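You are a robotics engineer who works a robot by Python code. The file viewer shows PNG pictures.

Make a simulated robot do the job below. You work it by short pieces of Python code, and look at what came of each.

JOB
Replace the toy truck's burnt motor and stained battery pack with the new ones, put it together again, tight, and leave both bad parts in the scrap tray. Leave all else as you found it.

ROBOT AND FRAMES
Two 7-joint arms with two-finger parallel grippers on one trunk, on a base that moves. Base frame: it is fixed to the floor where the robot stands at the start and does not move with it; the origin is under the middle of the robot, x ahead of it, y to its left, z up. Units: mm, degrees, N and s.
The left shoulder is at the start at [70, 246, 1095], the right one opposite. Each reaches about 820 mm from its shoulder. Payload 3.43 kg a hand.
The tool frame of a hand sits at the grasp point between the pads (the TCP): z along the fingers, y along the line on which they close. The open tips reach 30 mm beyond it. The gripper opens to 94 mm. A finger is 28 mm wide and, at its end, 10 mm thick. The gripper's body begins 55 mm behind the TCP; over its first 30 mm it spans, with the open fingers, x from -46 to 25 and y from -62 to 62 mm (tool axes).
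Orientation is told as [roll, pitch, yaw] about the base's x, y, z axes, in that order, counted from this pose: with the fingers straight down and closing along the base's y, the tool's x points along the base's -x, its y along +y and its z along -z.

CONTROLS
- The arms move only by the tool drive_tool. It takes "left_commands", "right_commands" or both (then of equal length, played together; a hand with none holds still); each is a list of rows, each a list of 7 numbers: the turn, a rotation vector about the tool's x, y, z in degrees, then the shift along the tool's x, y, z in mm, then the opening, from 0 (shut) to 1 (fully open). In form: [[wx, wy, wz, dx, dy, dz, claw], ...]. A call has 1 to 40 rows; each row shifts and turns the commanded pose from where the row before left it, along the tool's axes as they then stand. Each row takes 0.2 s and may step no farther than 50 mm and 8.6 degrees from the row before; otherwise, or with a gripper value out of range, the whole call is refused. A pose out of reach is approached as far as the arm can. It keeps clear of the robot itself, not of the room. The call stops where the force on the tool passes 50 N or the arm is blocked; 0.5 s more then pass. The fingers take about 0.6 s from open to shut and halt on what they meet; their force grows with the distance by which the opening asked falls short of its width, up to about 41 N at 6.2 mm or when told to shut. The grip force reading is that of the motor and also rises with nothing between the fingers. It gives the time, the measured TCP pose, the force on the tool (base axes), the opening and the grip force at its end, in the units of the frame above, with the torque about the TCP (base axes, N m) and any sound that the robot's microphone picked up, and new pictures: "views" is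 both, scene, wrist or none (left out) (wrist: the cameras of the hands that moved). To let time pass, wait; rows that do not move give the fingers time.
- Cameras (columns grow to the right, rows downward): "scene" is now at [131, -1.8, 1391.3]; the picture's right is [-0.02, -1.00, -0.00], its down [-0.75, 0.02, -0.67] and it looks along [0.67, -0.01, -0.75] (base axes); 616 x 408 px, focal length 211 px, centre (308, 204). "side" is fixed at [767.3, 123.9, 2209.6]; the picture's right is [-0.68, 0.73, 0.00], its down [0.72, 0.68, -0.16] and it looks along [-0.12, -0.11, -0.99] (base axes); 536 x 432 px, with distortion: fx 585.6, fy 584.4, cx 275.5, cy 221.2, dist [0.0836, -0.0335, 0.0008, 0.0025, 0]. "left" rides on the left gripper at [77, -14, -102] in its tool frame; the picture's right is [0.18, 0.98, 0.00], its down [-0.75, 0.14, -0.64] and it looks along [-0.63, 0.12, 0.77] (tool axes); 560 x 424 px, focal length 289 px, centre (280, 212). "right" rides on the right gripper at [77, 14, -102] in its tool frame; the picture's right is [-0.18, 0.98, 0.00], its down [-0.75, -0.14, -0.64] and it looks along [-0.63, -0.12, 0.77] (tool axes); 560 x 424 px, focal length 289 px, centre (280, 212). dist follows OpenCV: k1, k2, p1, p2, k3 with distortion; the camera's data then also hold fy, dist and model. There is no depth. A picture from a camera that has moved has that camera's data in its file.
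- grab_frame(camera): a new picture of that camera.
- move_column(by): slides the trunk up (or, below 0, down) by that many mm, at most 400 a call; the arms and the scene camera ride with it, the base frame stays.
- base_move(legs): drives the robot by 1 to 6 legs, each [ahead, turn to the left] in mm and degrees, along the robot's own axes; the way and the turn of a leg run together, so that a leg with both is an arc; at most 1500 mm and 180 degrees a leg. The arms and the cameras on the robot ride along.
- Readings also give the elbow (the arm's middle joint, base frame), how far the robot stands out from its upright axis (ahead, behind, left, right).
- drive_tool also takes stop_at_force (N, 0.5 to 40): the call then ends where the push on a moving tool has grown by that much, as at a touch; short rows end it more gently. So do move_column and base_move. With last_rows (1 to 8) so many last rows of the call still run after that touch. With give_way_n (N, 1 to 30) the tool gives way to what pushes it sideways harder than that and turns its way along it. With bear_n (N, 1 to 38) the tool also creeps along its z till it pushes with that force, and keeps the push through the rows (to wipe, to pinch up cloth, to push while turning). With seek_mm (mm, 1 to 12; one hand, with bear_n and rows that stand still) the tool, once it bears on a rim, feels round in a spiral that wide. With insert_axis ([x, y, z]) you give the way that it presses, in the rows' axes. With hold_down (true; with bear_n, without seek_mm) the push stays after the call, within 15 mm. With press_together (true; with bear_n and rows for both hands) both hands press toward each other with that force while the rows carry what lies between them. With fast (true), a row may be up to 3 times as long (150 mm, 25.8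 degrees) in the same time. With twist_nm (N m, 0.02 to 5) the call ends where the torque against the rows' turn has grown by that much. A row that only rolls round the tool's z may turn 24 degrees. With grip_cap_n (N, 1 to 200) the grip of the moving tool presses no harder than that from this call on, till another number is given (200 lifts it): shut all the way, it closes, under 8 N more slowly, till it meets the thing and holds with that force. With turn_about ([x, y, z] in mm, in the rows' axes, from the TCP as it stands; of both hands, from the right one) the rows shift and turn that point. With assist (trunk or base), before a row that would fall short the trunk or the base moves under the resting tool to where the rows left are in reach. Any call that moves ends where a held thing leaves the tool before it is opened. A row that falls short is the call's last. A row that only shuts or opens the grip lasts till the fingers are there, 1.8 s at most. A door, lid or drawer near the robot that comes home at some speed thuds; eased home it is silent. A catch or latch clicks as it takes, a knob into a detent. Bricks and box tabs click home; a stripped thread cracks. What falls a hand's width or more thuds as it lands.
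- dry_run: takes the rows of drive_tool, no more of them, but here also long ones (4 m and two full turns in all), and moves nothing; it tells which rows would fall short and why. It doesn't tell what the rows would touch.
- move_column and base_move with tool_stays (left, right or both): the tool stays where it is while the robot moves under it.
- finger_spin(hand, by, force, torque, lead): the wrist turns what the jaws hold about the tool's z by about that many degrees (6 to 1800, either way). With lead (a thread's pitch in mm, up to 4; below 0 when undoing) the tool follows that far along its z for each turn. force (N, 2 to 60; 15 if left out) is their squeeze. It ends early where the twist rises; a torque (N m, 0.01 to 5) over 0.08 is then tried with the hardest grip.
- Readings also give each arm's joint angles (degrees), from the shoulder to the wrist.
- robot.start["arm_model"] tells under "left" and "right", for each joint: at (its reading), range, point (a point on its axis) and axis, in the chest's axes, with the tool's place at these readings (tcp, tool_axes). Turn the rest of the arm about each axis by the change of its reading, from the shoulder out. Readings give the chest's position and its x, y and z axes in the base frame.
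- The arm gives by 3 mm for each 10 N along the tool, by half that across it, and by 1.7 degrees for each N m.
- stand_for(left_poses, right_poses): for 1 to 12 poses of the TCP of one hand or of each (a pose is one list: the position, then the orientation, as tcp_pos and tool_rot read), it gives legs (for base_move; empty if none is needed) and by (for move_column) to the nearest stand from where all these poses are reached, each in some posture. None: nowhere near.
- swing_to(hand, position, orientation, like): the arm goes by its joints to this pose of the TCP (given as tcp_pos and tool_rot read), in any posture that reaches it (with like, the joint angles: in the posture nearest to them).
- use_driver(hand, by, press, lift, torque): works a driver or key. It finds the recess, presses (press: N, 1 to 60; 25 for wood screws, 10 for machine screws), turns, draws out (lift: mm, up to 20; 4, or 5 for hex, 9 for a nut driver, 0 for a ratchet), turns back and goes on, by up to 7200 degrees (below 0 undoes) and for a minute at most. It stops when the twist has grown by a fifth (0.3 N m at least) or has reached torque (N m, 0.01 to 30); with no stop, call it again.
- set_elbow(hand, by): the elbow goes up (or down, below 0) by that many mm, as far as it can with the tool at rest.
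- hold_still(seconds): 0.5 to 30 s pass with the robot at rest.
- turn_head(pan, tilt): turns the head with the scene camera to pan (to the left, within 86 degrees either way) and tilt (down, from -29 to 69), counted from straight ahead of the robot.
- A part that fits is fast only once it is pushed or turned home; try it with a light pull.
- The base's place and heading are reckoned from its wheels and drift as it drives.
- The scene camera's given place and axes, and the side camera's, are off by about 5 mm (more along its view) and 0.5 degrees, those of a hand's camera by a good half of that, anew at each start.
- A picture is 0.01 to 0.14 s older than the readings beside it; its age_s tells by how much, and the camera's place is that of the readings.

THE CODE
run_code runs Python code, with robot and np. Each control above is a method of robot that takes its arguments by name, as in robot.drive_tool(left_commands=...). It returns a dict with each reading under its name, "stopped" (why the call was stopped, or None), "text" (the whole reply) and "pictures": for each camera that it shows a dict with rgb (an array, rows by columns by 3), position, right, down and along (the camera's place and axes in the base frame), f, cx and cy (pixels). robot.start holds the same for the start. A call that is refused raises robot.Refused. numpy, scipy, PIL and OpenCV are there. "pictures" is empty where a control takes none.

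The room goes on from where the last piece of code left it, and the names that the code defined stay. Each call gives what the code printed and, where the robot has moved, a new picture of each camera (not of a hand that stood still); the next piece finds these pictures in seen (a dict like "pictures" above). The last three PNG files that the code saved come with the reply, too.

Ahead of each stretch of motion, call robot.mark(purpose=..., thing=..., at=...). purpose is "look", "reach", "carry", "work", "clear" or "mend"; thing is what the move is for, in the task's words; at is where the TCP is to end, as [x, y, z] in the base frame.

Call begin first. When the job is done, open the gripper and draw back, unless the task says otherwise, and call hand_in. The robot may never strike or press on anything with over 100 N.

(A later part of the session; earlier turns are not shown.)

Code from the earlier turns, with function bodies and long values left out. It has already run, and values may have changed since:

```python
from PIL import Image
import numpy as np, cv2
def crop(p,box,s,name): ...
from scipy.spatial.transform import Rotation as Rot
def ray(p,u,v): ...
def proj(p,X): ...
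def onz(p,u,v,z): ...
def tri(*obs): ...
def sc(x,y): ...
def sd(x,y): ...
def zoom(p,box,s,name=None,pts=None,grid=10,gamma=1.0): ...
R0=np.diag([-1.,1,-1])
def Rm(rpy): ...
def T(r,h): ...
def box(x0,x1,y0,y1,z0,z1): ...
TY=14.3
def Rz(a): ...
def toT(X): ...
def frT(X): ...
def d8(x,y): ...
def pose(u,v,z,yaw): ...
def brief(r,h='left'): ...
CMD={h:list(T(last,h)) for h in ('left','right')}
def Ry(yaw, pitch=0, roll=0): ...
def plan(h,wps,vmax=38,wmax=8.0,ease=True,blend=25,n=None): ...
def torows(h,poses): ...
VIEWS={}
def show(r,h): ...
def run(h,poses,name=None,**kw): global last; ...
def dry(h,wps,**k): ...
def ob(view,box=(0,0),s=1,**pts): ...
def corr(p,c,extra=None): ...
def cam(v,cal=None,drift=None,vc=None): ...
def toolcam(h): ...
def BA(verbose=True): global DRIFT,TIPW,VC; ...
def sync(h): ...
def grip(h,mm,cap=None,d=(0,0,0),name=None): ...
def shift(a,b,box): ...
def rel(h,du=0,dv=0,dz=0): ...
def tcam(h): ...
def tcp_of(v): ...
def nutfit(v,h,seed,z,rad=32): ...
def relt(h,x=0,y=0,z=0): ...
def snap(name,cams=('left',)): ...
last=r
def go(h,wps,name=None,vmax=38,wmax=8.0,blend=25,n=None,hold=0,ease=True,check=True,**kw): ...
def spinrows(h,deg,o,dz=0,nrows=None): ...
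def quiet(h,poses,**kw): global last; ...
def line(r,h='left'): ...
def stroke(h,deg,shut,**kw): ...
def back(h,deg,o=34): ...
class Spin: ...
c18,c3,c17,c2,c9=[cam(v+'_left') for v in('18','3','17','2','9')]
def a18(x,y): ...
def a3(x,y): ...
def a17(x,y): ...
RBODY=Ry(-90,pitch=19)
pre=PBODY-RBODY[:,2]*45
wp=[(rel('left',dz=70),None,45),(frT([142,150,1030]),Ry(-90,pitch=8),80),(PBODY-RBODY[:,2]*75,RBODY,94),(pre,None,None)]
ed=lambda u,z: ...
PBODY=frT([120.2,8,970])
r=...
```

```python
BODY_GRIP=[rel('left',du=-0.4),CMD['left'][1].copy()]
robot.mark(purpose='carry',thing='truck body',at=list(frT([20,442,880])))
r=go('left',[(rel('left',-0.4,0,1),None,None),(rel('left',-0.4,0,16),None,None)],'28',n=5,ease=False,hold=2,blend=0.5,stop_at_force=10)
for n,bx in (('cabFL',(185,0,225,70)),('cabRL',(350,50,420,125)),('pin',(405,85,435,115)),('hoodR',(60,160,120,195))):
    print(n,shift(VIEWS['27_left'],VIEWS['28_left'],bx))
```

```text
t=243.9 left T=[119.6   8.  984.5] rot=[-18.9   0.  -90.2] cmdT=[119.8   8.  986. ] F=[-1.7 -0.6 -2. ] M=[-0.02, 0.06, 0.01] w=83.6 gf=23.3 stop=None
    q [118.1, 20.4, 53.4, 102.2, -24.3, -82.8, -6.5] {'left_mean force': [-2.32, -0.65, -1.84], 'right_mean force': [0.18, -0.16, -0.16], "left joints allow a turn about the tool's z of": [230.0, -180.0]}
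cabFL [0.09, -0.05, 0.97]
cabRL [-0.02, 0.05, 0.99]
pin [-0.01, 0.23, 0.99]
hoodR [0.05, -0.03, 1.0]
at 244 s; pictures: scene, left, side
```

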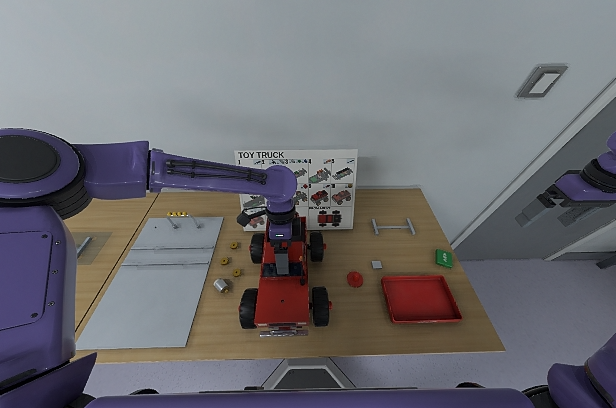

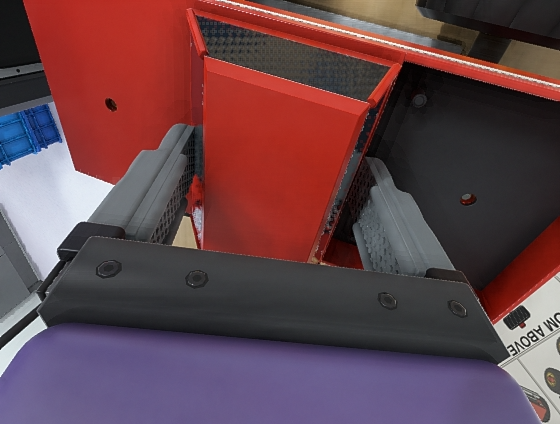

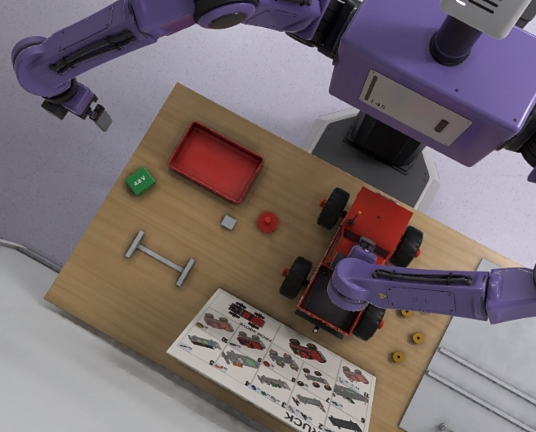

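```python
r=go('left',[(rel('left',-0.4,0,22),None,None)],'29',n=5,ease=False,hold=2,stop_at_force=6)
if not r['stopped']:
    r=go('left',[(rel('left',0,0,42),None,None)],'30',vmax=20)
zoom(VIEWS['30_scene'],(220,190,350,345),7,'b.png',gamma=0.6)
```

```text
t=245.7 left T=[ 118.6    9.1 1007. ] rot=[-18.8   0.  -90.3] cmdT=[ 119.4    8.  1008. ] F=[-0.6 -0.  -1.9] M=[0.04, 0.05, 0.02] w=83.6 gf=23.2 stop=None
    q [120.9, 20.9, 54.1, 102.6, -21.3, -85.2, -5.9] {'left_mean force': [-1.17, 0.01, -1.73], 'right_mean force': [-0.24, -0.16, -0.1], "left joints allow a turn about the tool's z of": [230.0, -180.0]}
t=247.1 left T=[ 118.5    8.2 1049.5] rot=[-18.7  -0.1 -90.1] cmdT=[ 119.4    8.  1050. ] F=[-0.4  0.1 -0.8] M=[-0.01, -0.06, 0.03] w=83.6 gf=22.9 stop=None
    q [125.0, 22.1, 56.3, 102.4, -15.7, -91.1, -3.8] {"left joints allow a turn about the tool's z of": [230.0, -190.0]}
at 247 s; pictures: scene, left, side, b.png
```

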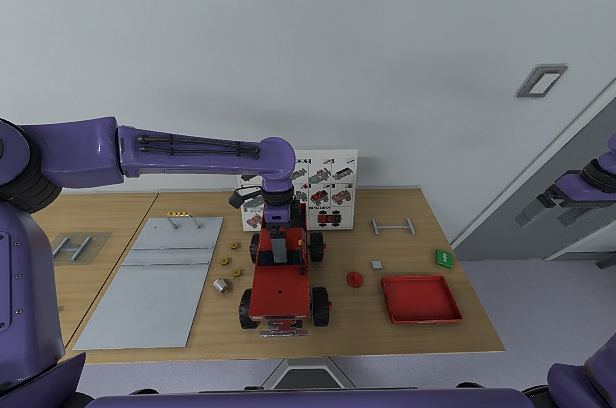

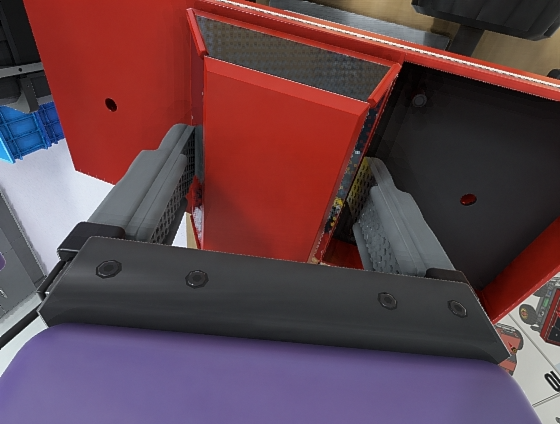

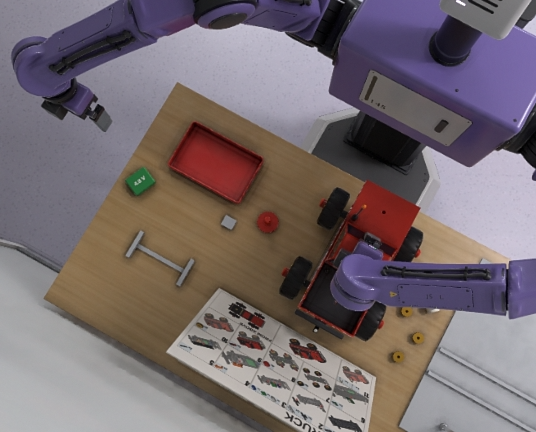

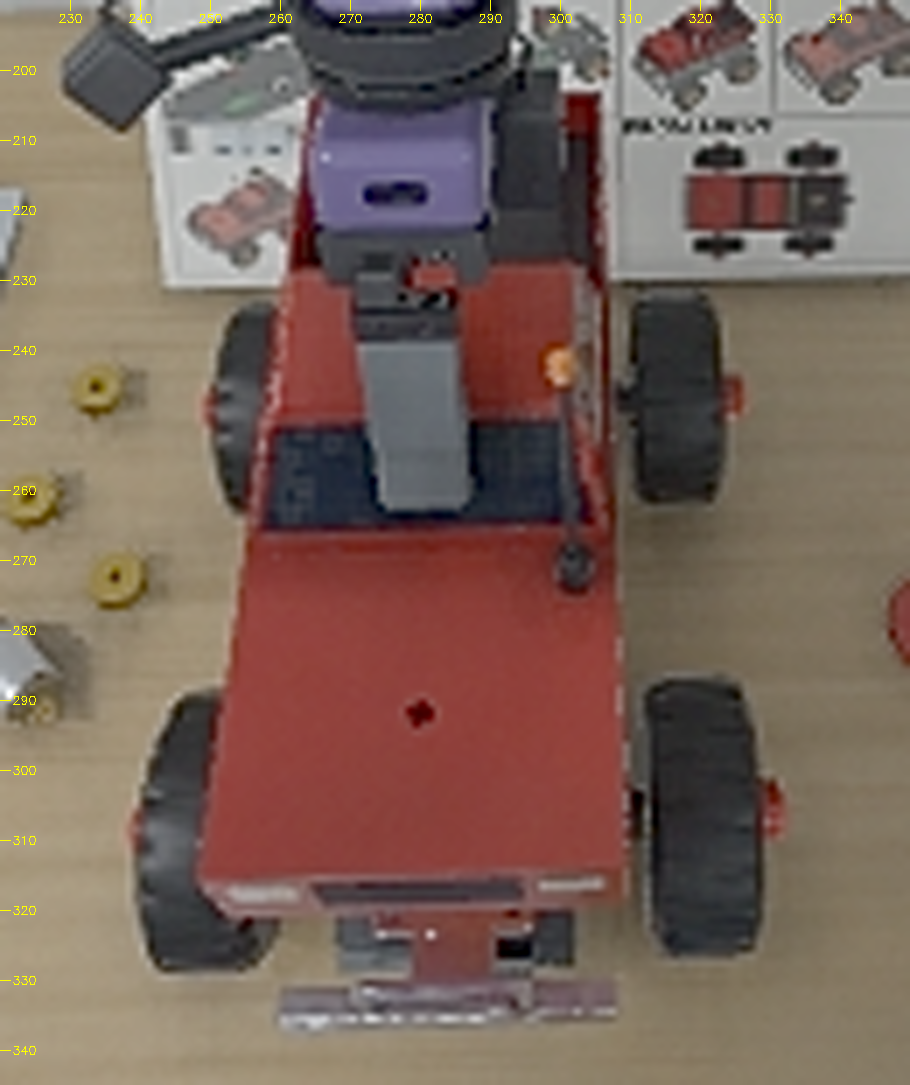

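```python
RB0=CMD['left'][1].copy()
wp=[(frT([110,170,1055]),Rz(25)@RB0,None),(frT([40,400,1020]),Rz(82)@RB0,None),(frT([20,442,960]),Rz(90)@RB0,None),(frT([20,442,906]),None,None)]
r=go('left',wp,'31',vmax=30,wmax=6,blend=25)
r=go('left',[(rel('left',dz=-36),None,None)],'32',n=10,ease=False,stop_at_force=3)
for n,bx in (('cabFL',(185,0,225,70)),('cabRL',(350,50,420,125)),('pin',(405,85,435,115)),('hole',(95,92,125,118))):
    print(n,shift(VIEWS['30_left'],VIEWS['32_left'],bx))
```

```text
t=252.0 left T=[ 20.1 441.7 905.6] rot=[-19.1  -0.1  -0.1] cmdT=[ 20. 442. 906.] F=[ 0.1 -0.1 -2.2] M=[0.01, 0.01, -0.02] w=83.6 gf=22.9 stop=None
    q [144.1, 133.0, 43.5, 111.5, -55.9, -129.6, 41.2] {"left joints allow a turn about the tool's z of": [230.0, -150.0]}
t=254.1 left T=[ 19.9 440.6 884.8] rot=[-18.9  -0.1  -0. ] cmdT=[ 19.9 440.6 884.8] F=[-0.5  0.1  0.7] M=[0.14, 0.1, -0.05] w=83.6 gf=23.3 stop=stopped in row 8 (left hand): the force on the tool changed by as much as was asked; the commanded pose now lies on the row's line, as far along as the tool got
    q [142.5, 132.2, 41.3, 110.0, -60.2, -123.3, 36.4] {"left joints allow a turn about the tool's z of": [220.0, -150.0], 'stopped in row 8 (left hand)': "the force on the tool changed by as much as was asked; the commanded pose now lies on the row's line, as far along as the tool got"}
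cabFL [0.05, -0.06, 0.87]
cabRL [0.34, 0.78, 0.91]
pin [5.02, -1.03, 0.69]
hole [0.42, -0.48, 0.98]
at 254 s; pictures: scene, left, side
```

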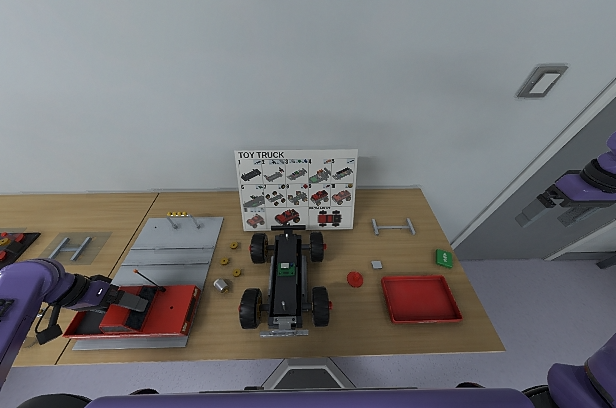

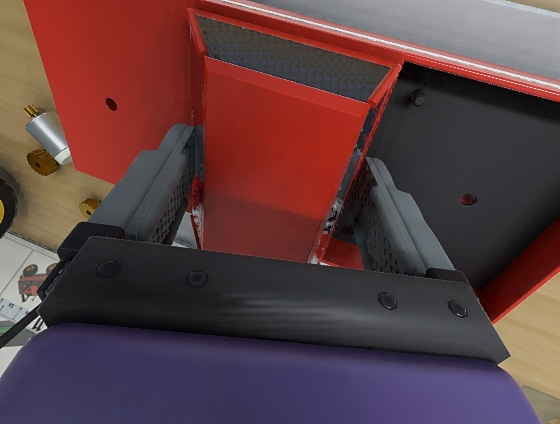

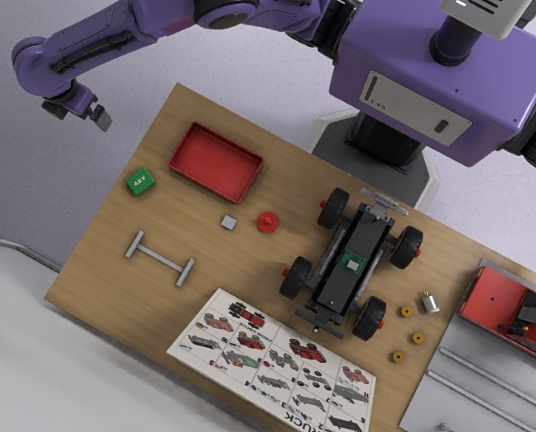

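```python
print(toT(last['left_elbow']),last['chest position'])
snap('32',('side',))
zoom(VIEWS['32_scene'],(230,215,345,345),9,'a.png',gamma=0.6)
zoom(VIEWS['32_side'],(275,180,430,345),7,'b.png',gamma=0.6)
zoom(VIEWS['32_scene'],(0,240,230,380),5,'c.png',gamma=0.7)
```

```text
[-306.6  425.3 1040. ] [198.8, 25.0, 1198.4]
at 254 s; pictures: a.png, b.png, c.png
```

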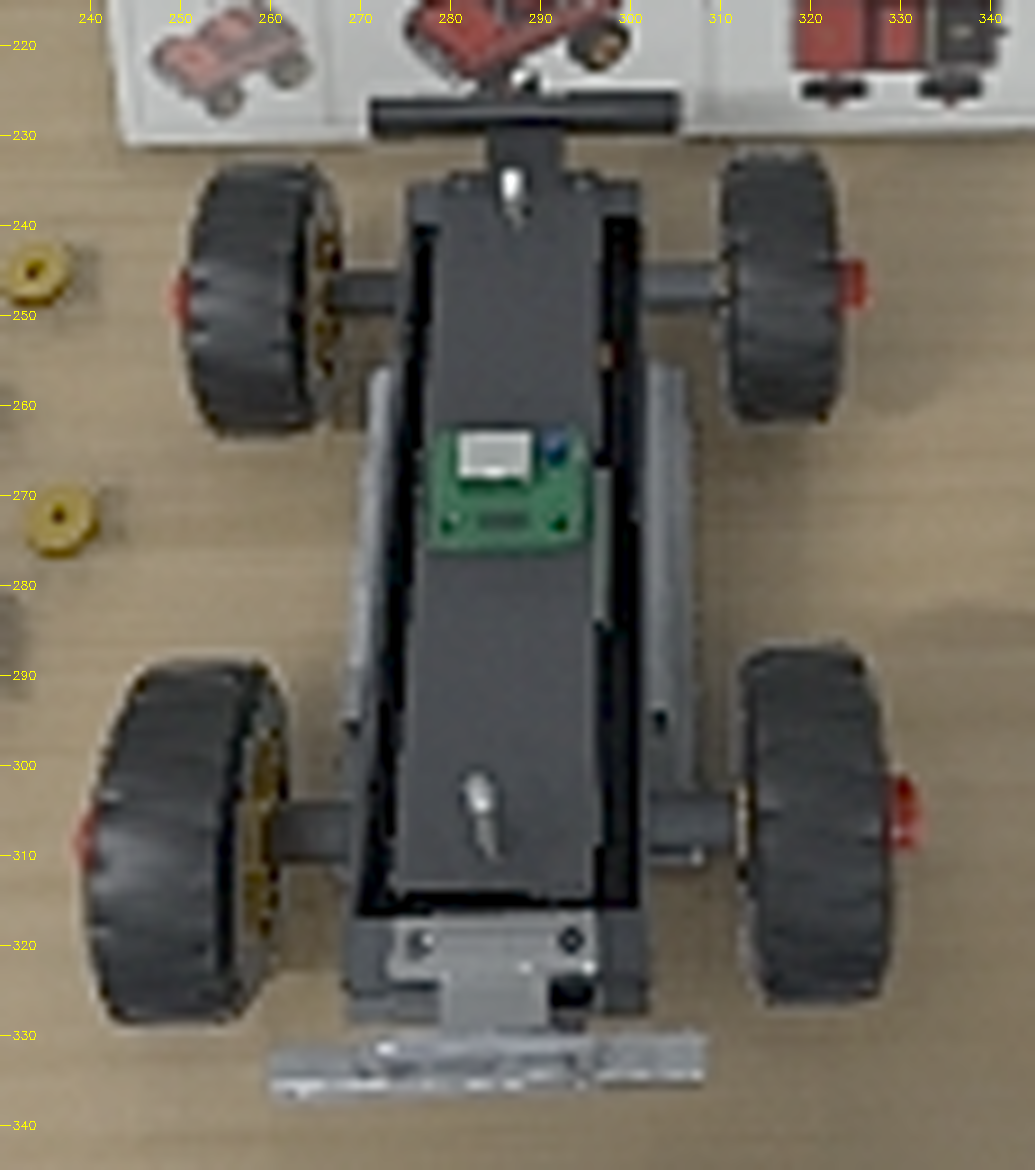

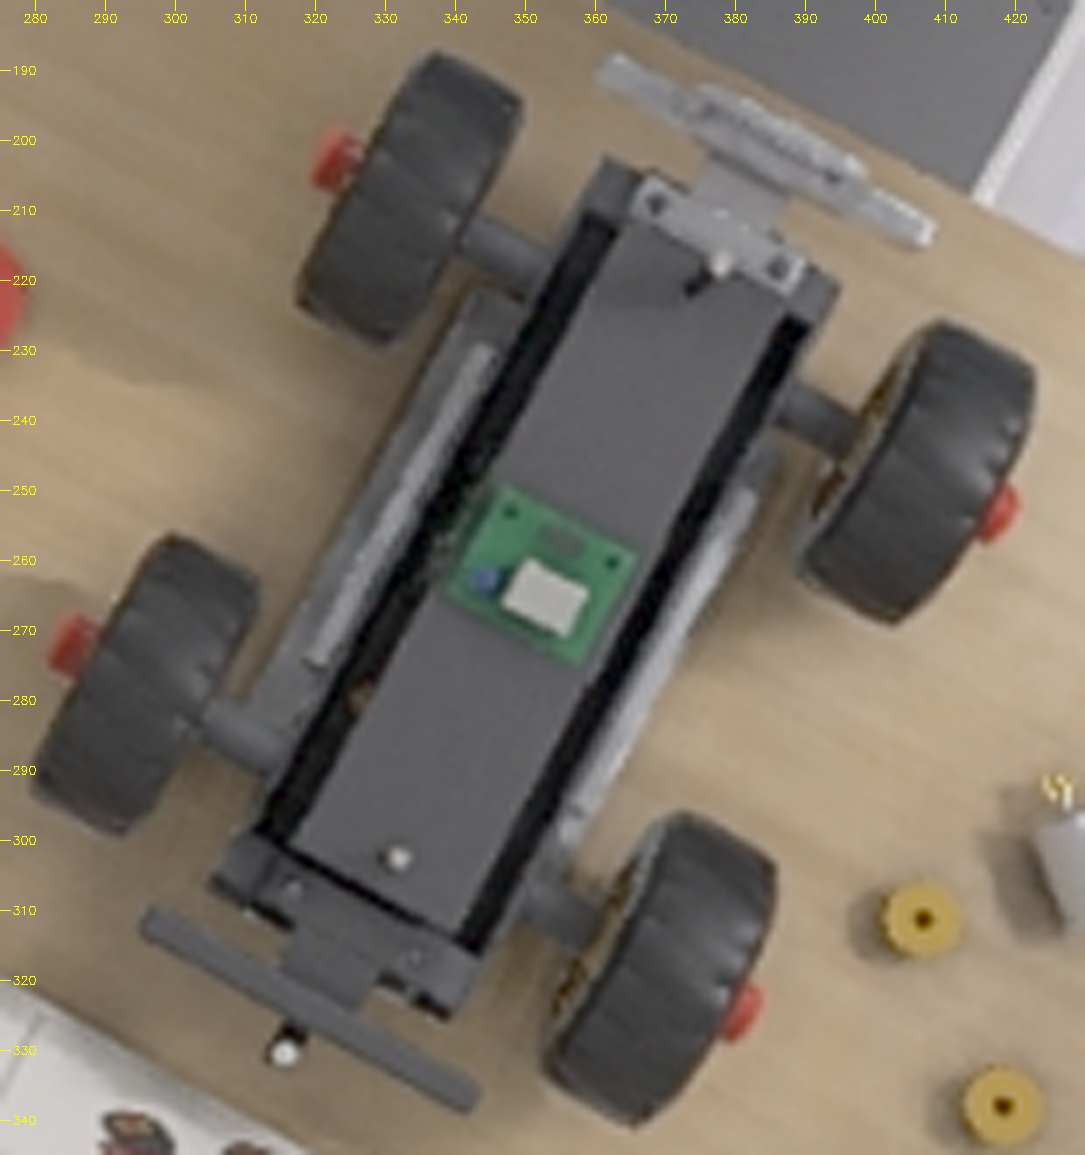

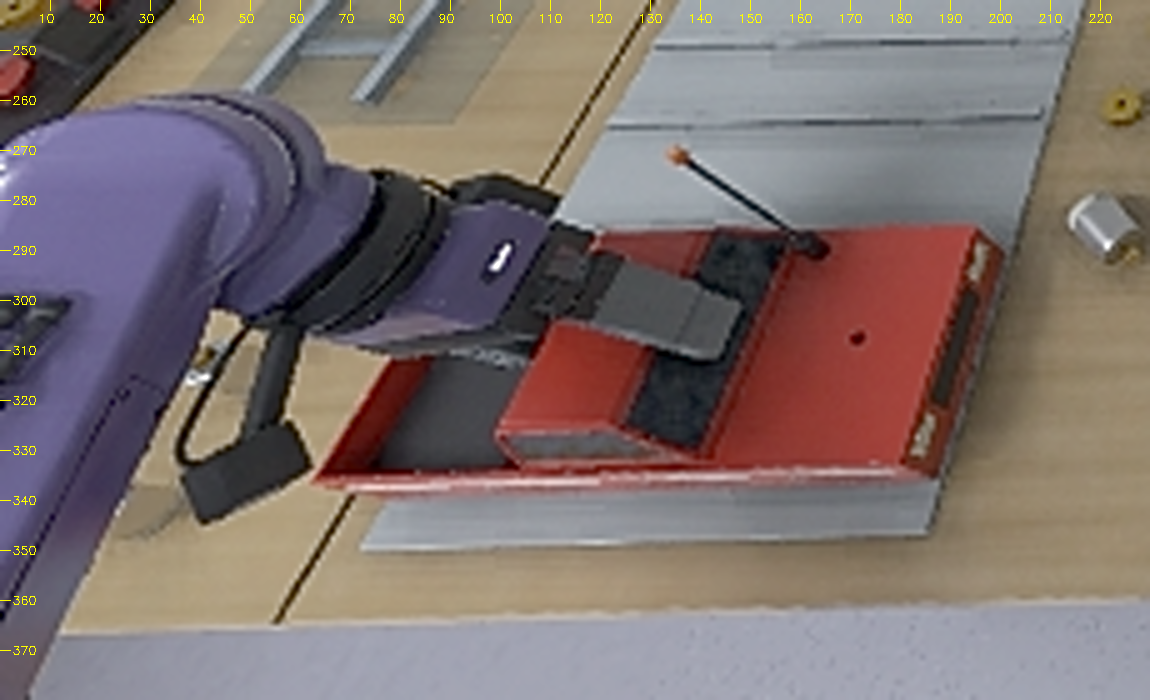

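```python
cs,cd=cam('32_scene'),cam('32_side')
def s9(x,y):return (cs,230+x/9,215+y/9)
def d7(x,y):return (cd,275+x/7,180+y/7)
for n,o in dict(fstud=[s9(479,786),d7(720,263)],rstud=[s9(511,176),d7(399,858)],deckFR=[s9(594,893),d7(620,225)],deckRR=[s9(599,192),d7(284,842)],deckRL=[s9(437,194),d7(457,935)],
   pcbFR=[s9(591,542),d7(503,484)],pcbFL=[s9(424,547),d7(637,553)],pcbRL=[s9(429,430),d7(580,665)],white=[s9(495,453),d7(545,598)],chFR=[s9(648,1010),d7(606,158)],chFL=[s9(347,1019),d7(840,283)],
   chRR=[s9(640,185),d7(210,884)],bumpH=[s9(572,941),d7(657,203)],orange=[s9(606,355),d7(358,697)]).items():
    X,e=tri(*o);print(n,toT(X),e)
```

```text
fstud [  1.8   7.4 939.6] [0.2 0.2]
rstud [211.8   9.9 915.7] [0.2 0.2]
deckFR [ -8.7 -21.5 872.9] [0.7 0.7]
deckRR [223.6 -21.  886.1] [1.4 1.4]
deckRL [222.3  39.3 888.7] [0.2 0.2]
pcbFR [ 88.9 -17.6 891.8] [1.5 1.5]
pcbFL [ 87.7  32.6 893.6] [1.1 1.1]
pcbRL [128.1  33.9 892.2] [1.3 1.3]
white [115.8  12.2 899.9] [0.1 0.1]
chFR [-33.3 -35.8 843.6] [0.1 0.1]
chFL [-33.8  52.6 843.8] [0.1 0.1]
chRR [245.7 -34.6 856.1] [0.7 0.7]
bumpH [-21.1 -14.9 872.9] [0.2 0.2]
orange [169.4 -22.3 863.7] [0.4 0.4]
at 254 s; pictures: none, as the robot has not moved
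```

```python
BODY_PARK=[CMD['left'][0].copy(),CMD['left'][1].copy()]
robot.mark(purpose='clear',thing='truck body',at=list(relt('left',z=-60)))
r=grip('left',94,name='33')
robot.mark(purpose='reach',thing='deck',at=list(frT([106,8.6,910])))
wp=[(relt('left',z=-70),None,None),(frT([25,450,1030]),Ry(0,roll=-12),None),(frT([110,250,1040]),Ry(0),None),(frT([106,8.6,1000]),None,84),(frT([106,8.6,965]),None,None)]
print(Rot.from_matrix(Rz(TY).T@CMD['left'][1]@R0).as_euler('xyz',degrees=True))
r=go('left',wp,'34',blend=20)
zoom(VIEWS['34_left'],(120,0,440,280),4,'a.png',gamma=0.6)
```

```text
t=254.6 left T=[ 20.  440.6 884.6] rot=[-18.9  -0.1  -0. ] cmdT=[ 19.9 440.6 884.8] F=[-0.   0.6 -0.3] M=[0.03, -0.02, 0.01] w=93.8 gf=0.0 stop=None
    q [142.4, 132.2, 41.3, 110.1, -60.3, -123.2, 36.4] {'left_mean force': [-0.11, -0.14, 0.3], 'right_mean force': [-0.23, -0.19, -0.58], "left joints allow a turn about the tool's z of": [220.0, -150.0]}
[-18.9  -0.1  -0. ]
t=259.2 left T=[106.6  10.1 967.2] rot=[-0.1 -0.3 -0.1] cmdT=[106.    8.6 965. ] F=[-0.2 -0.6  0.5] M=[-0.0, 0.03, -0.01] w=84.2 gf=0.1 stop=None
    q [112.1, 29.2, 62.0, 118.4, -58.0, -78.6, 105.0] {"left joints allow a turn about the tool's z of": [310.0, -130.0]}
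at 259 s; pictures: scene, left, side, a.png
```

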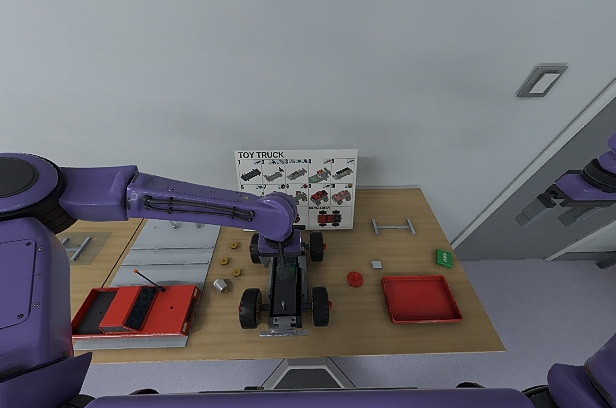

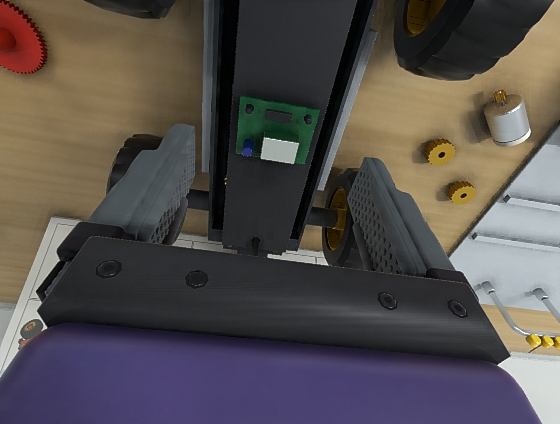

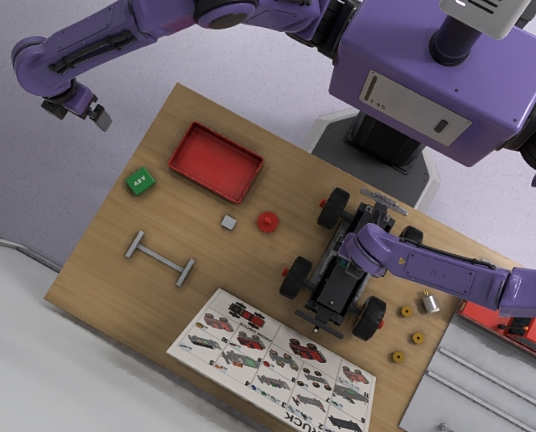

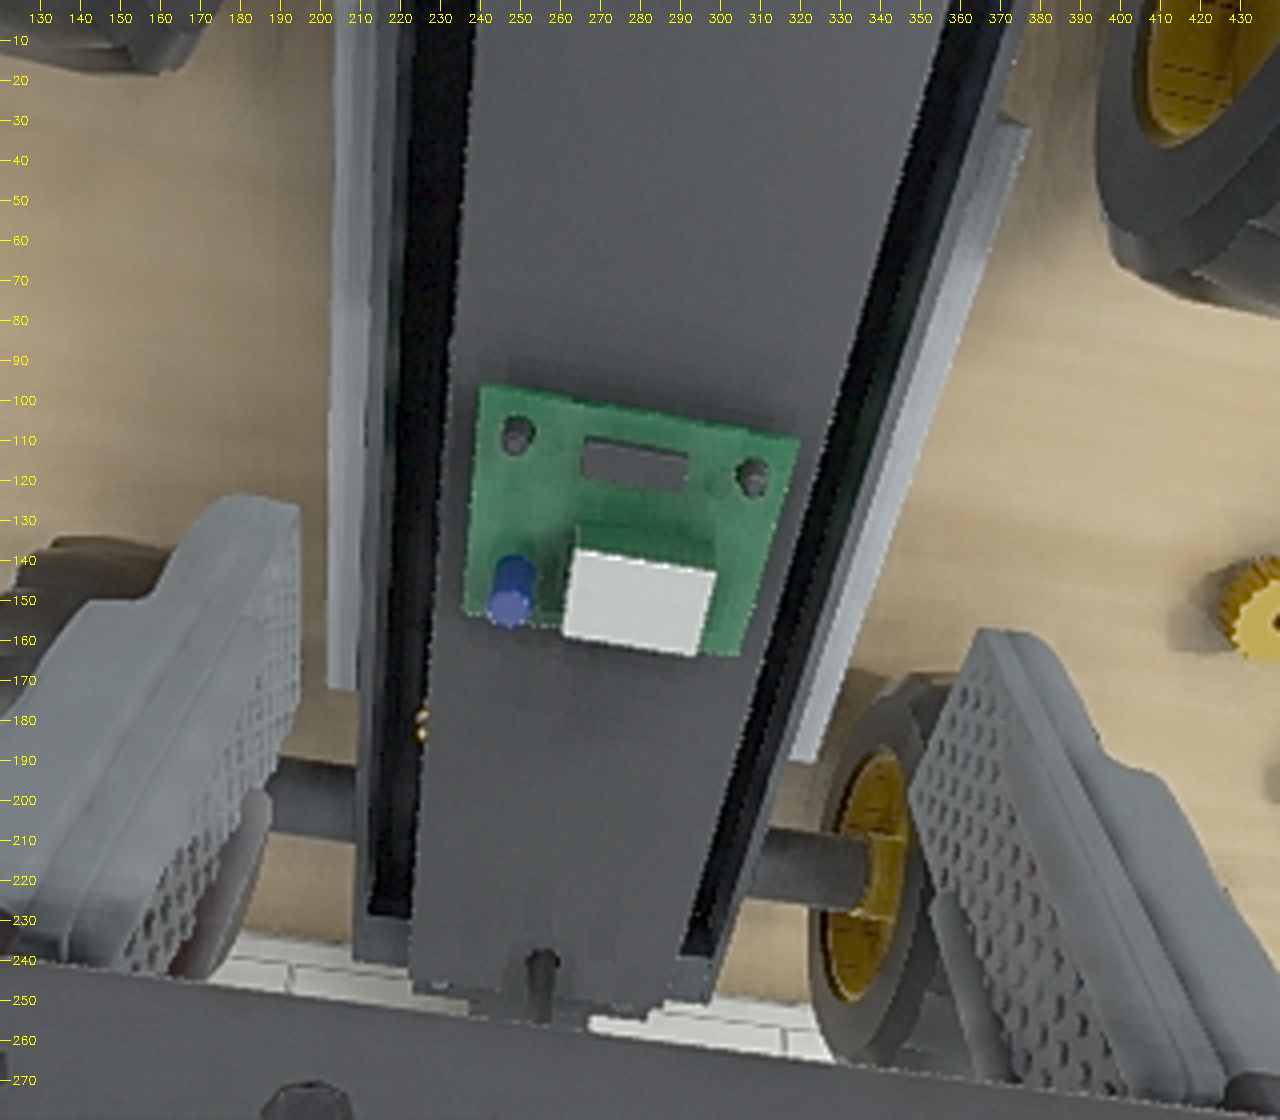

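```python
c34=cam('34_left')
def a34(x,y):return (c34,120+x/4,y/4)
for n,o in dict(pcbFR=[s9(591,542),d7(503,484),a34(481,383)],pcbFL=[s9(424,547),d7(637,553),a34(800,439)],pcbRL=[s9(429,430),d7(580,665),a34(738,656)],white=[s9(495,453),d7(545,598),a34(637,603)],
                deckRR=[s9(599,192),d7(284,842),a34(412,992)],chRR=[s9(640,185),d7(210,884),a34(353,962)]).items():
    X,e=tri(*o);print(n,toT(X),e)
print(toT(tcp_of('34_left')[0]))
for z in (887,):
    for x,y in ((472,10),(452,340),(431,660),(412,985),(938,10),(838,400),(760,670),(680,960)):
        print(toT(onz(*a34(x,y),z)),onz(tcam('left'),120+x/4,y/4,966-z))
print('walls')
for x,y in ((397,10),(372,500),(356,900),(1020,10),(860,450),(742,900)): print(toT(onz(*a34(x,y),857)))
```

```text
pcbFR [ 89.4 -16.9 892. ] [2.2 0.9 1.6]
pcbFL [ 88.   32.5 894.6] [1.3 1.1 0.8]
pcbRL [128.2  33.6 892. ] [1.7 0.9 0.8]
white [116.   12.3 901.2] [0.7 0.2 0.8]
deckRR [223.3 -20.  890.2] [2.1 2.6 2.8]
chRR [244.9 -35.  862.7] [3.1 1.2 2.2]
[106.7  10.8 966.6]
[ 46.2 -21.6 887. ] [ 60.6 -32.2  79. ]
[ 86.6 -20.8 887. ] [ 20.4 -31.3  79. ]
[142.  -20.1 887. ] [-34.7 -30.3  79. ]
[227.3 -18.4 887. ] [-119.3  -28.3   79. ]
[ 35.3  36.4 887. ] [71.7 25.6 79. ]
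[ 84.4  38.1 887. ] [22.7 27.5 79. ]
[133.1  38.3 887. ] [-25.8  27.9  79. ]
[208.2  39.4 887. ] [-100.5   29.2   79. ]
walls
[ 50.9 -35.6 857. ]
[127.7 -36.4 857. ]
[232.1 -36.3 857. ]
[ 34.   54.8 857. ]
[101.4  51.6 857. ]
[214.5  57.2 857. ]
at 259 s; pictures: none, as the robot has not moved
```

```python
r=go('left',[(relt('left',0,-1.6,30),Rz(1.1)@CMD['left'][1],72),(relt('left',0,-1.6,57),None,None)],vmax=22,blend=8)
r=grip('left',0,cap=35,name='35')
DECK_GRIP=[CMD['left'][0].copy(),CMD['left'][1].copy()]
zoom(VIEWS['35_left'],(120,0,440,280),4,'a.png',gamma=0.6)
```

```text
t=260.8 left T=[106.4   9.3 909.2] rot=[-0.1 -0.2  1. ] cmdT=[106.   7. 908.] F=[ 0.1 -0.1  0. ] M=[-0.02, -0.03, 0.0] w=71.9 gf=0.0 stop=None
    q [105.9, 26.2, 58.2, 115.7, -67.0, -72.7, 106.3] {"left joints allow a turn about the tool's z of": [290.0, -120.0]}
t=261.6 left T=[106.3   9.1 909. ] rot=[ 0.  -0.2  0.9] cmdT=[106.   7. 908.] F=[-1.1  0.6 -0.2] M=[-0.01, -0.04, 0.0] w=56.9 gf=32.5 stop=None
    q [105.9, 26.2, 58.2, 115.7, -67.0, -72.7, 106.3] {'left_mean force': [0.06, 0.26, -0.03], 'right_mean force': [-0.29, -0.07, -0.11], "left joints allow a turn about the tool's z of": [290.0, -120.0]}
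at 262 s; pictures: scene, left, side, a.png
```

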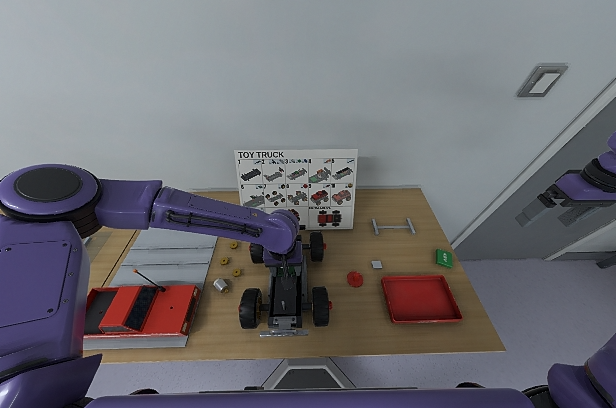

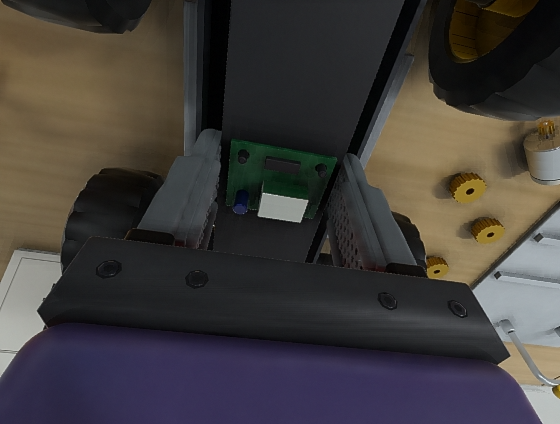

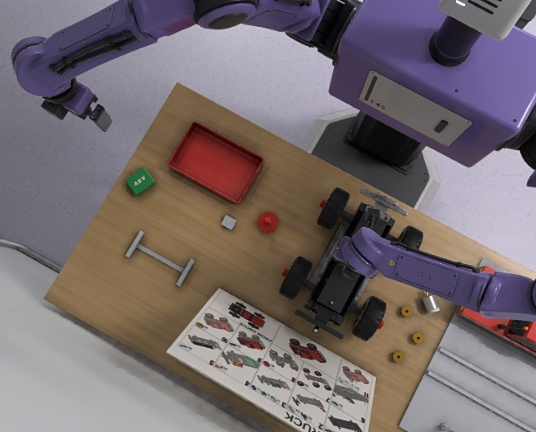

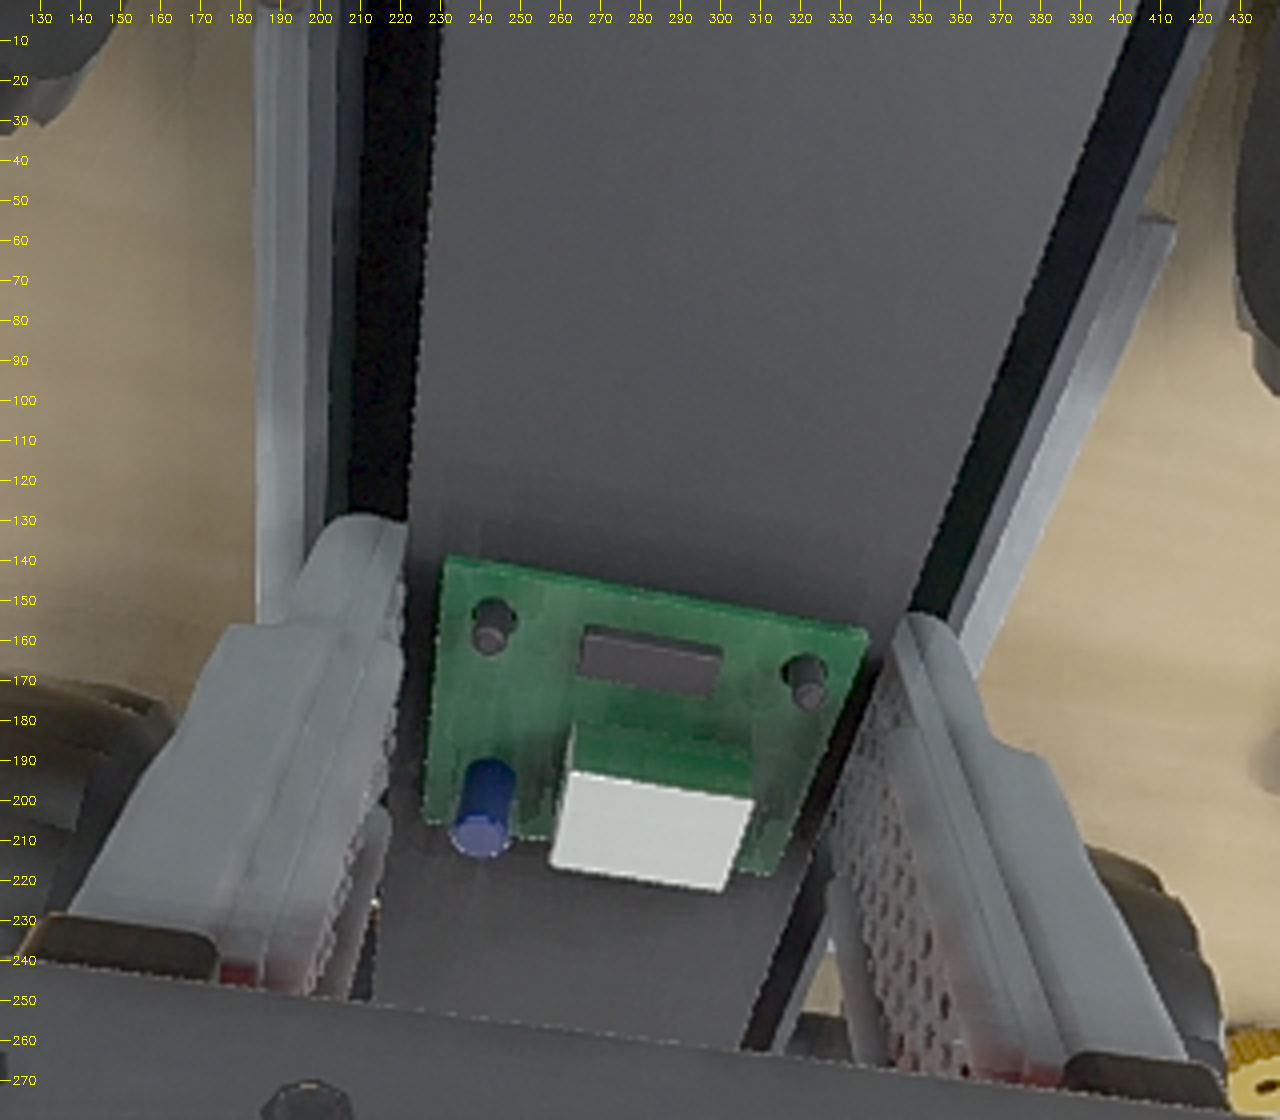

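```python
t=tcam('left')
for z in (20,22,24): print(z,[onz(t,120+x/4,y/4,z)[:2] for x,y in((441,10),(408,500),(1123,10),(915,600),(748,1035))])
snap('35',('side',))
robot.mark(purpose='work',thing='deck',at=list(rel('left',dz=6)))
r=go('left',[(rel('left',dz=6),None,None)],'36',n=4,ease=False,hold=2,stop_at_force=18)
for n,bx in (('pcb',(230,135,340,215)),('rail',(385,40,420,75)),('wheel',(430,40,520,120)),('nut',(445,165,495,210))):
    print(n,shift(VIEWS['35_left'],VIEWS['36_left'],bx))
```

```text
20 [array([ 65.3, -28.9]), array([ 21.3, -29. ]), array([76.1, 28. ]), array([20.1, 29.3]), array([-56.9,  28.9])]
22 [array([ 65.1, -29.1]), array([ 20.4, -29.2]), array([76.1, 28.7]), array([19.1, 30. ]), array([-59.1,  29.7])]
24 [array([ 64.9, -29.4]), array([ 19.4, -29.5]), array([76.1, 29.4]), array([18.2, 30.7]), array([-61.3,  30.4])]
t=263.0 left T=[107.    9.  914.6] rot=[-0.  -0.1  0.9] cmdT=[106.   7. 914.] F=[ 0.1  0.2 -0.6] M=[0.0, 0.01, 0.01] w=56.9 gf=32.4 stop=None
    q [106.7, 26.3, 58.4, 115.8, -65.9, -73.1, 106.1] {'left_mean force': [0.25, -0.3, 0.0], 'right_mean force': [-0.05, -0.1, -0.35], "left joints allow a turn about the tool's z of": [290.0, -120.0]}
pcb [-0.01, 0.01, 1.0]
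rail [-3.48, 1.26, 0.92]
wheel [-3.84, -5.0, 1.0]
nut [-2.52, -4.19, 0.99]
at 263 s; pictures: scene, left, side
```

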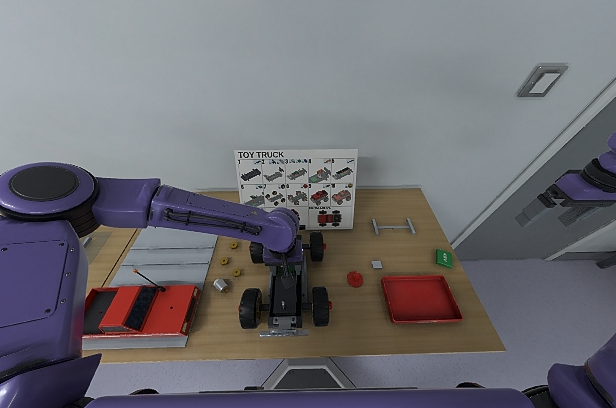

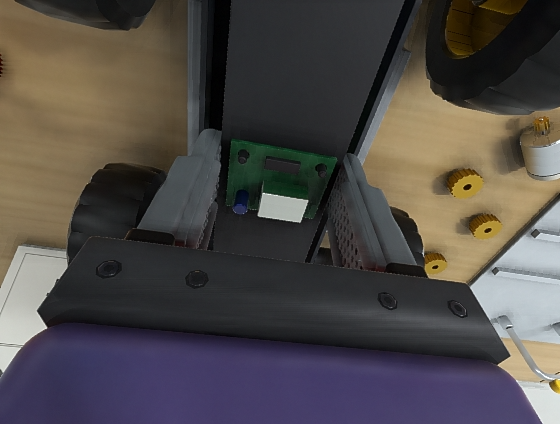

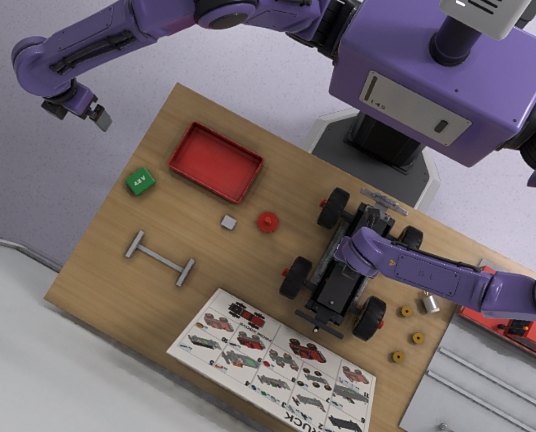

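```python
robot.mark(purpose='carry',thing='deck',at=list(frT([206,430,835])))
r=go('left',[(rel('left',dz=24),None,None)],'37',n=5,ease=False,hold=2,stop_at_force=4)
snap('37',('side',))
a=zoom(VIEWS['35_scene'],(255,265,315,345),10,gamma=0.6);b=zoom(VIEWS['37_scene'],(255,265,315,345),10,gamma=0.6)
Image.fromarray(np.hstack([a,b])).save('a.png')
a=zoom(VIEWS['35_side'],(295,190,405,340),6,gamma=0.6);b=zoom(VIEWS['37_side'],(295,190,405,340),6,gamma=0.6)
Image.fromarray(np.hstack([a,b])).save('b.png')
```

```text
t=264.6 left T=[107.8   9.1 939.5] rot=[-0.  -0.1  0.9] cmdT=[106.   7. 938.] F=[-0.1 -0.3 -0.8] M=[0.02, 0.04, 0.04] w=56.9 gf=32.0 stop=None
    q [108.9, 27.5, 60.1, 117.1, -62.6, -75.6, 106.2] {'left_mean force': [0.32, 0.04, -0.08], 'right_mean force': [0.04, -0.28, 0.48], "left joints allow a turn about the tool's z of": [290.0, -120.0]}
at 265 s; pictures: scene, left, side, a.png, b.png
```

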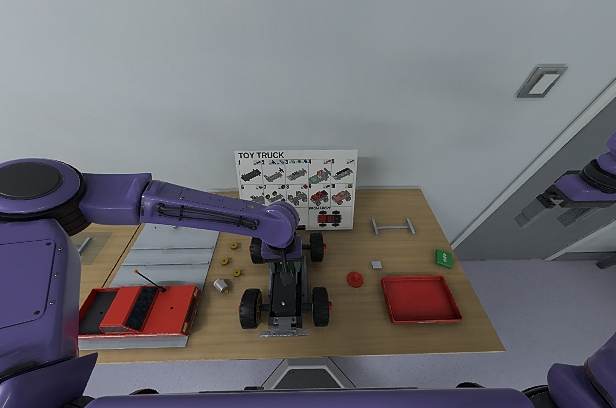

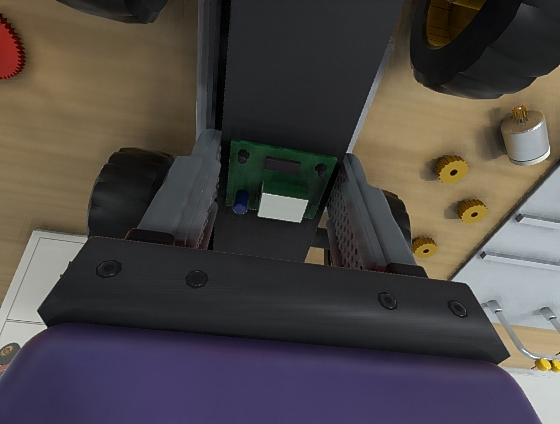

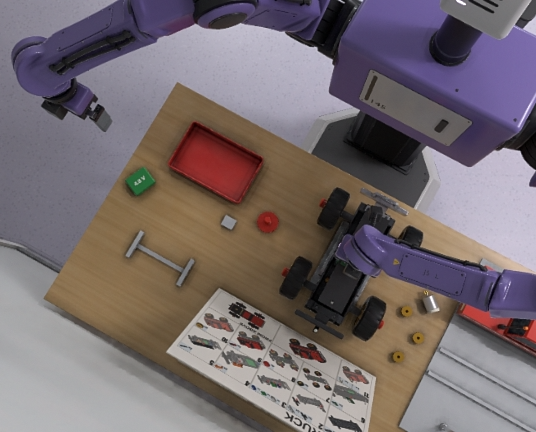

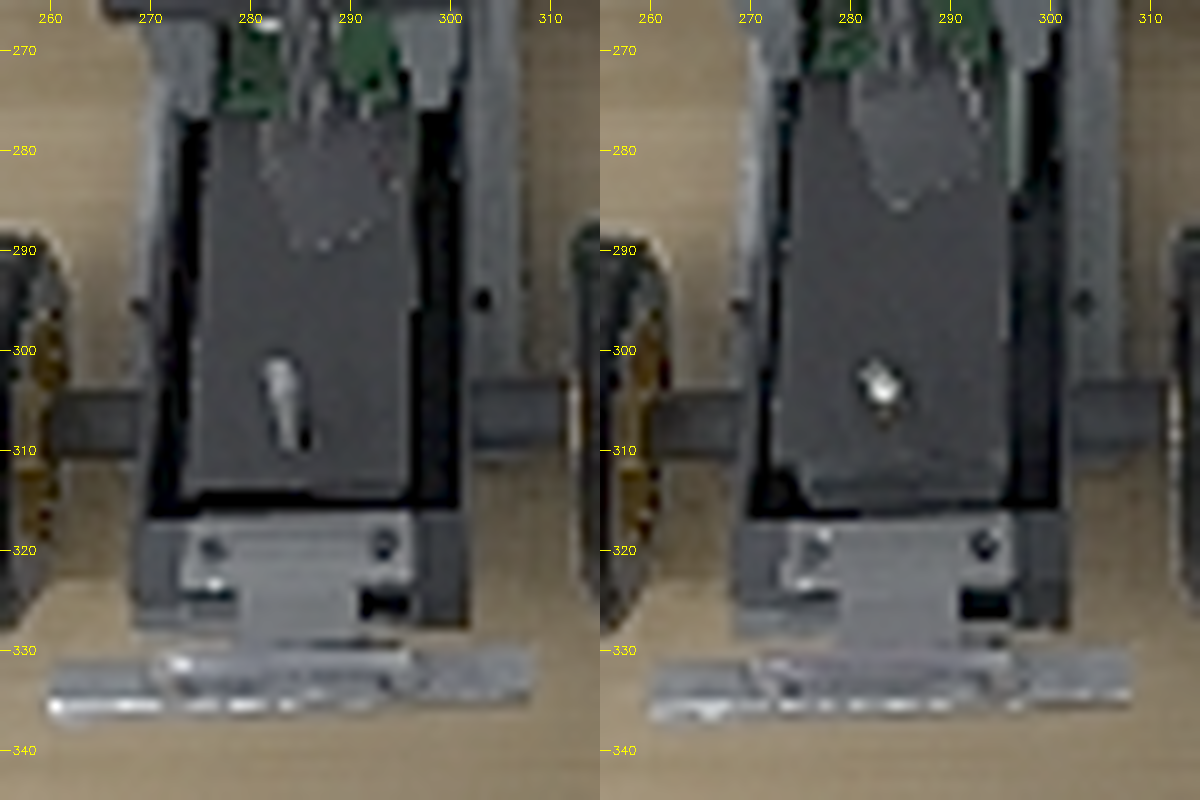

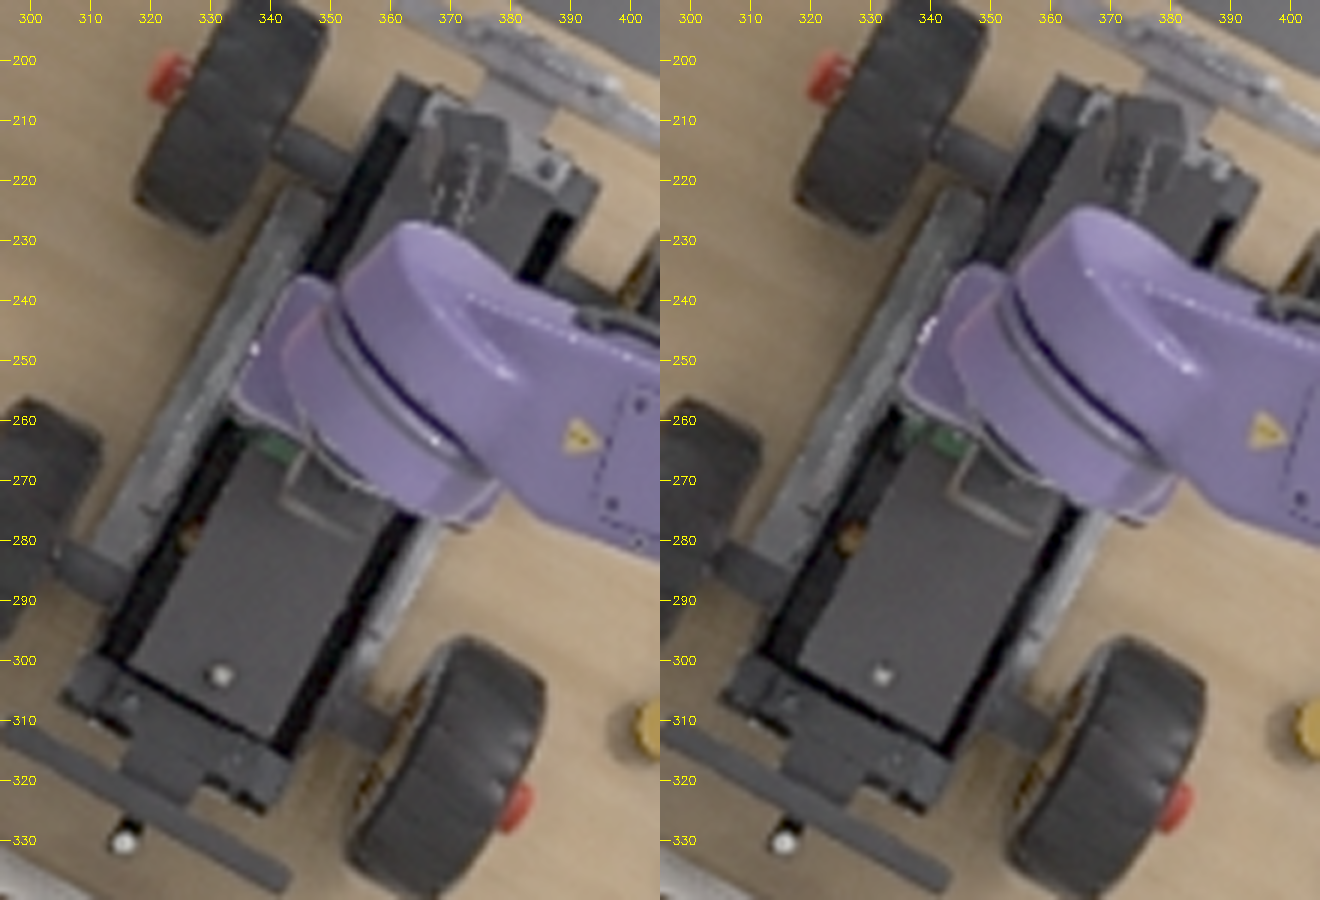

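```python
r=go('left',[(rel('left',dz=42),None,None)],'38',vmax=14)
snap('38',('side',))
DECK_TOP=[CMD['left'][0].copy(),CMD['left'][1].copy()]
zoom(VIEWS['38_scene'],(240,225,330,345),9,'a.png',gamma=0.55)
print(shift(VIEWS['35_left'],VIEWS['38_left'],(230,135,340,215)))
```

```text
t=266.1 left T=[106.4   8.8 981. ] rot=[ 0.  -0.2  0.9] cmdT=[106.   7. 980.] F=[ 0.5 -0.8 -0.3] M=[0.01, -0.0, -0.01] w=56.9 gf=32.1 stop=None
    q [113.8, 29.0, 62.8, 118.3, -55.4, -79.6, 105.9] {"left joints allow a turn about the tool's z of": [320.0, -130.0]}
[-0.03, -0.12, 1.0]
at 266 s; pictures: scene, left, side, a.png
```

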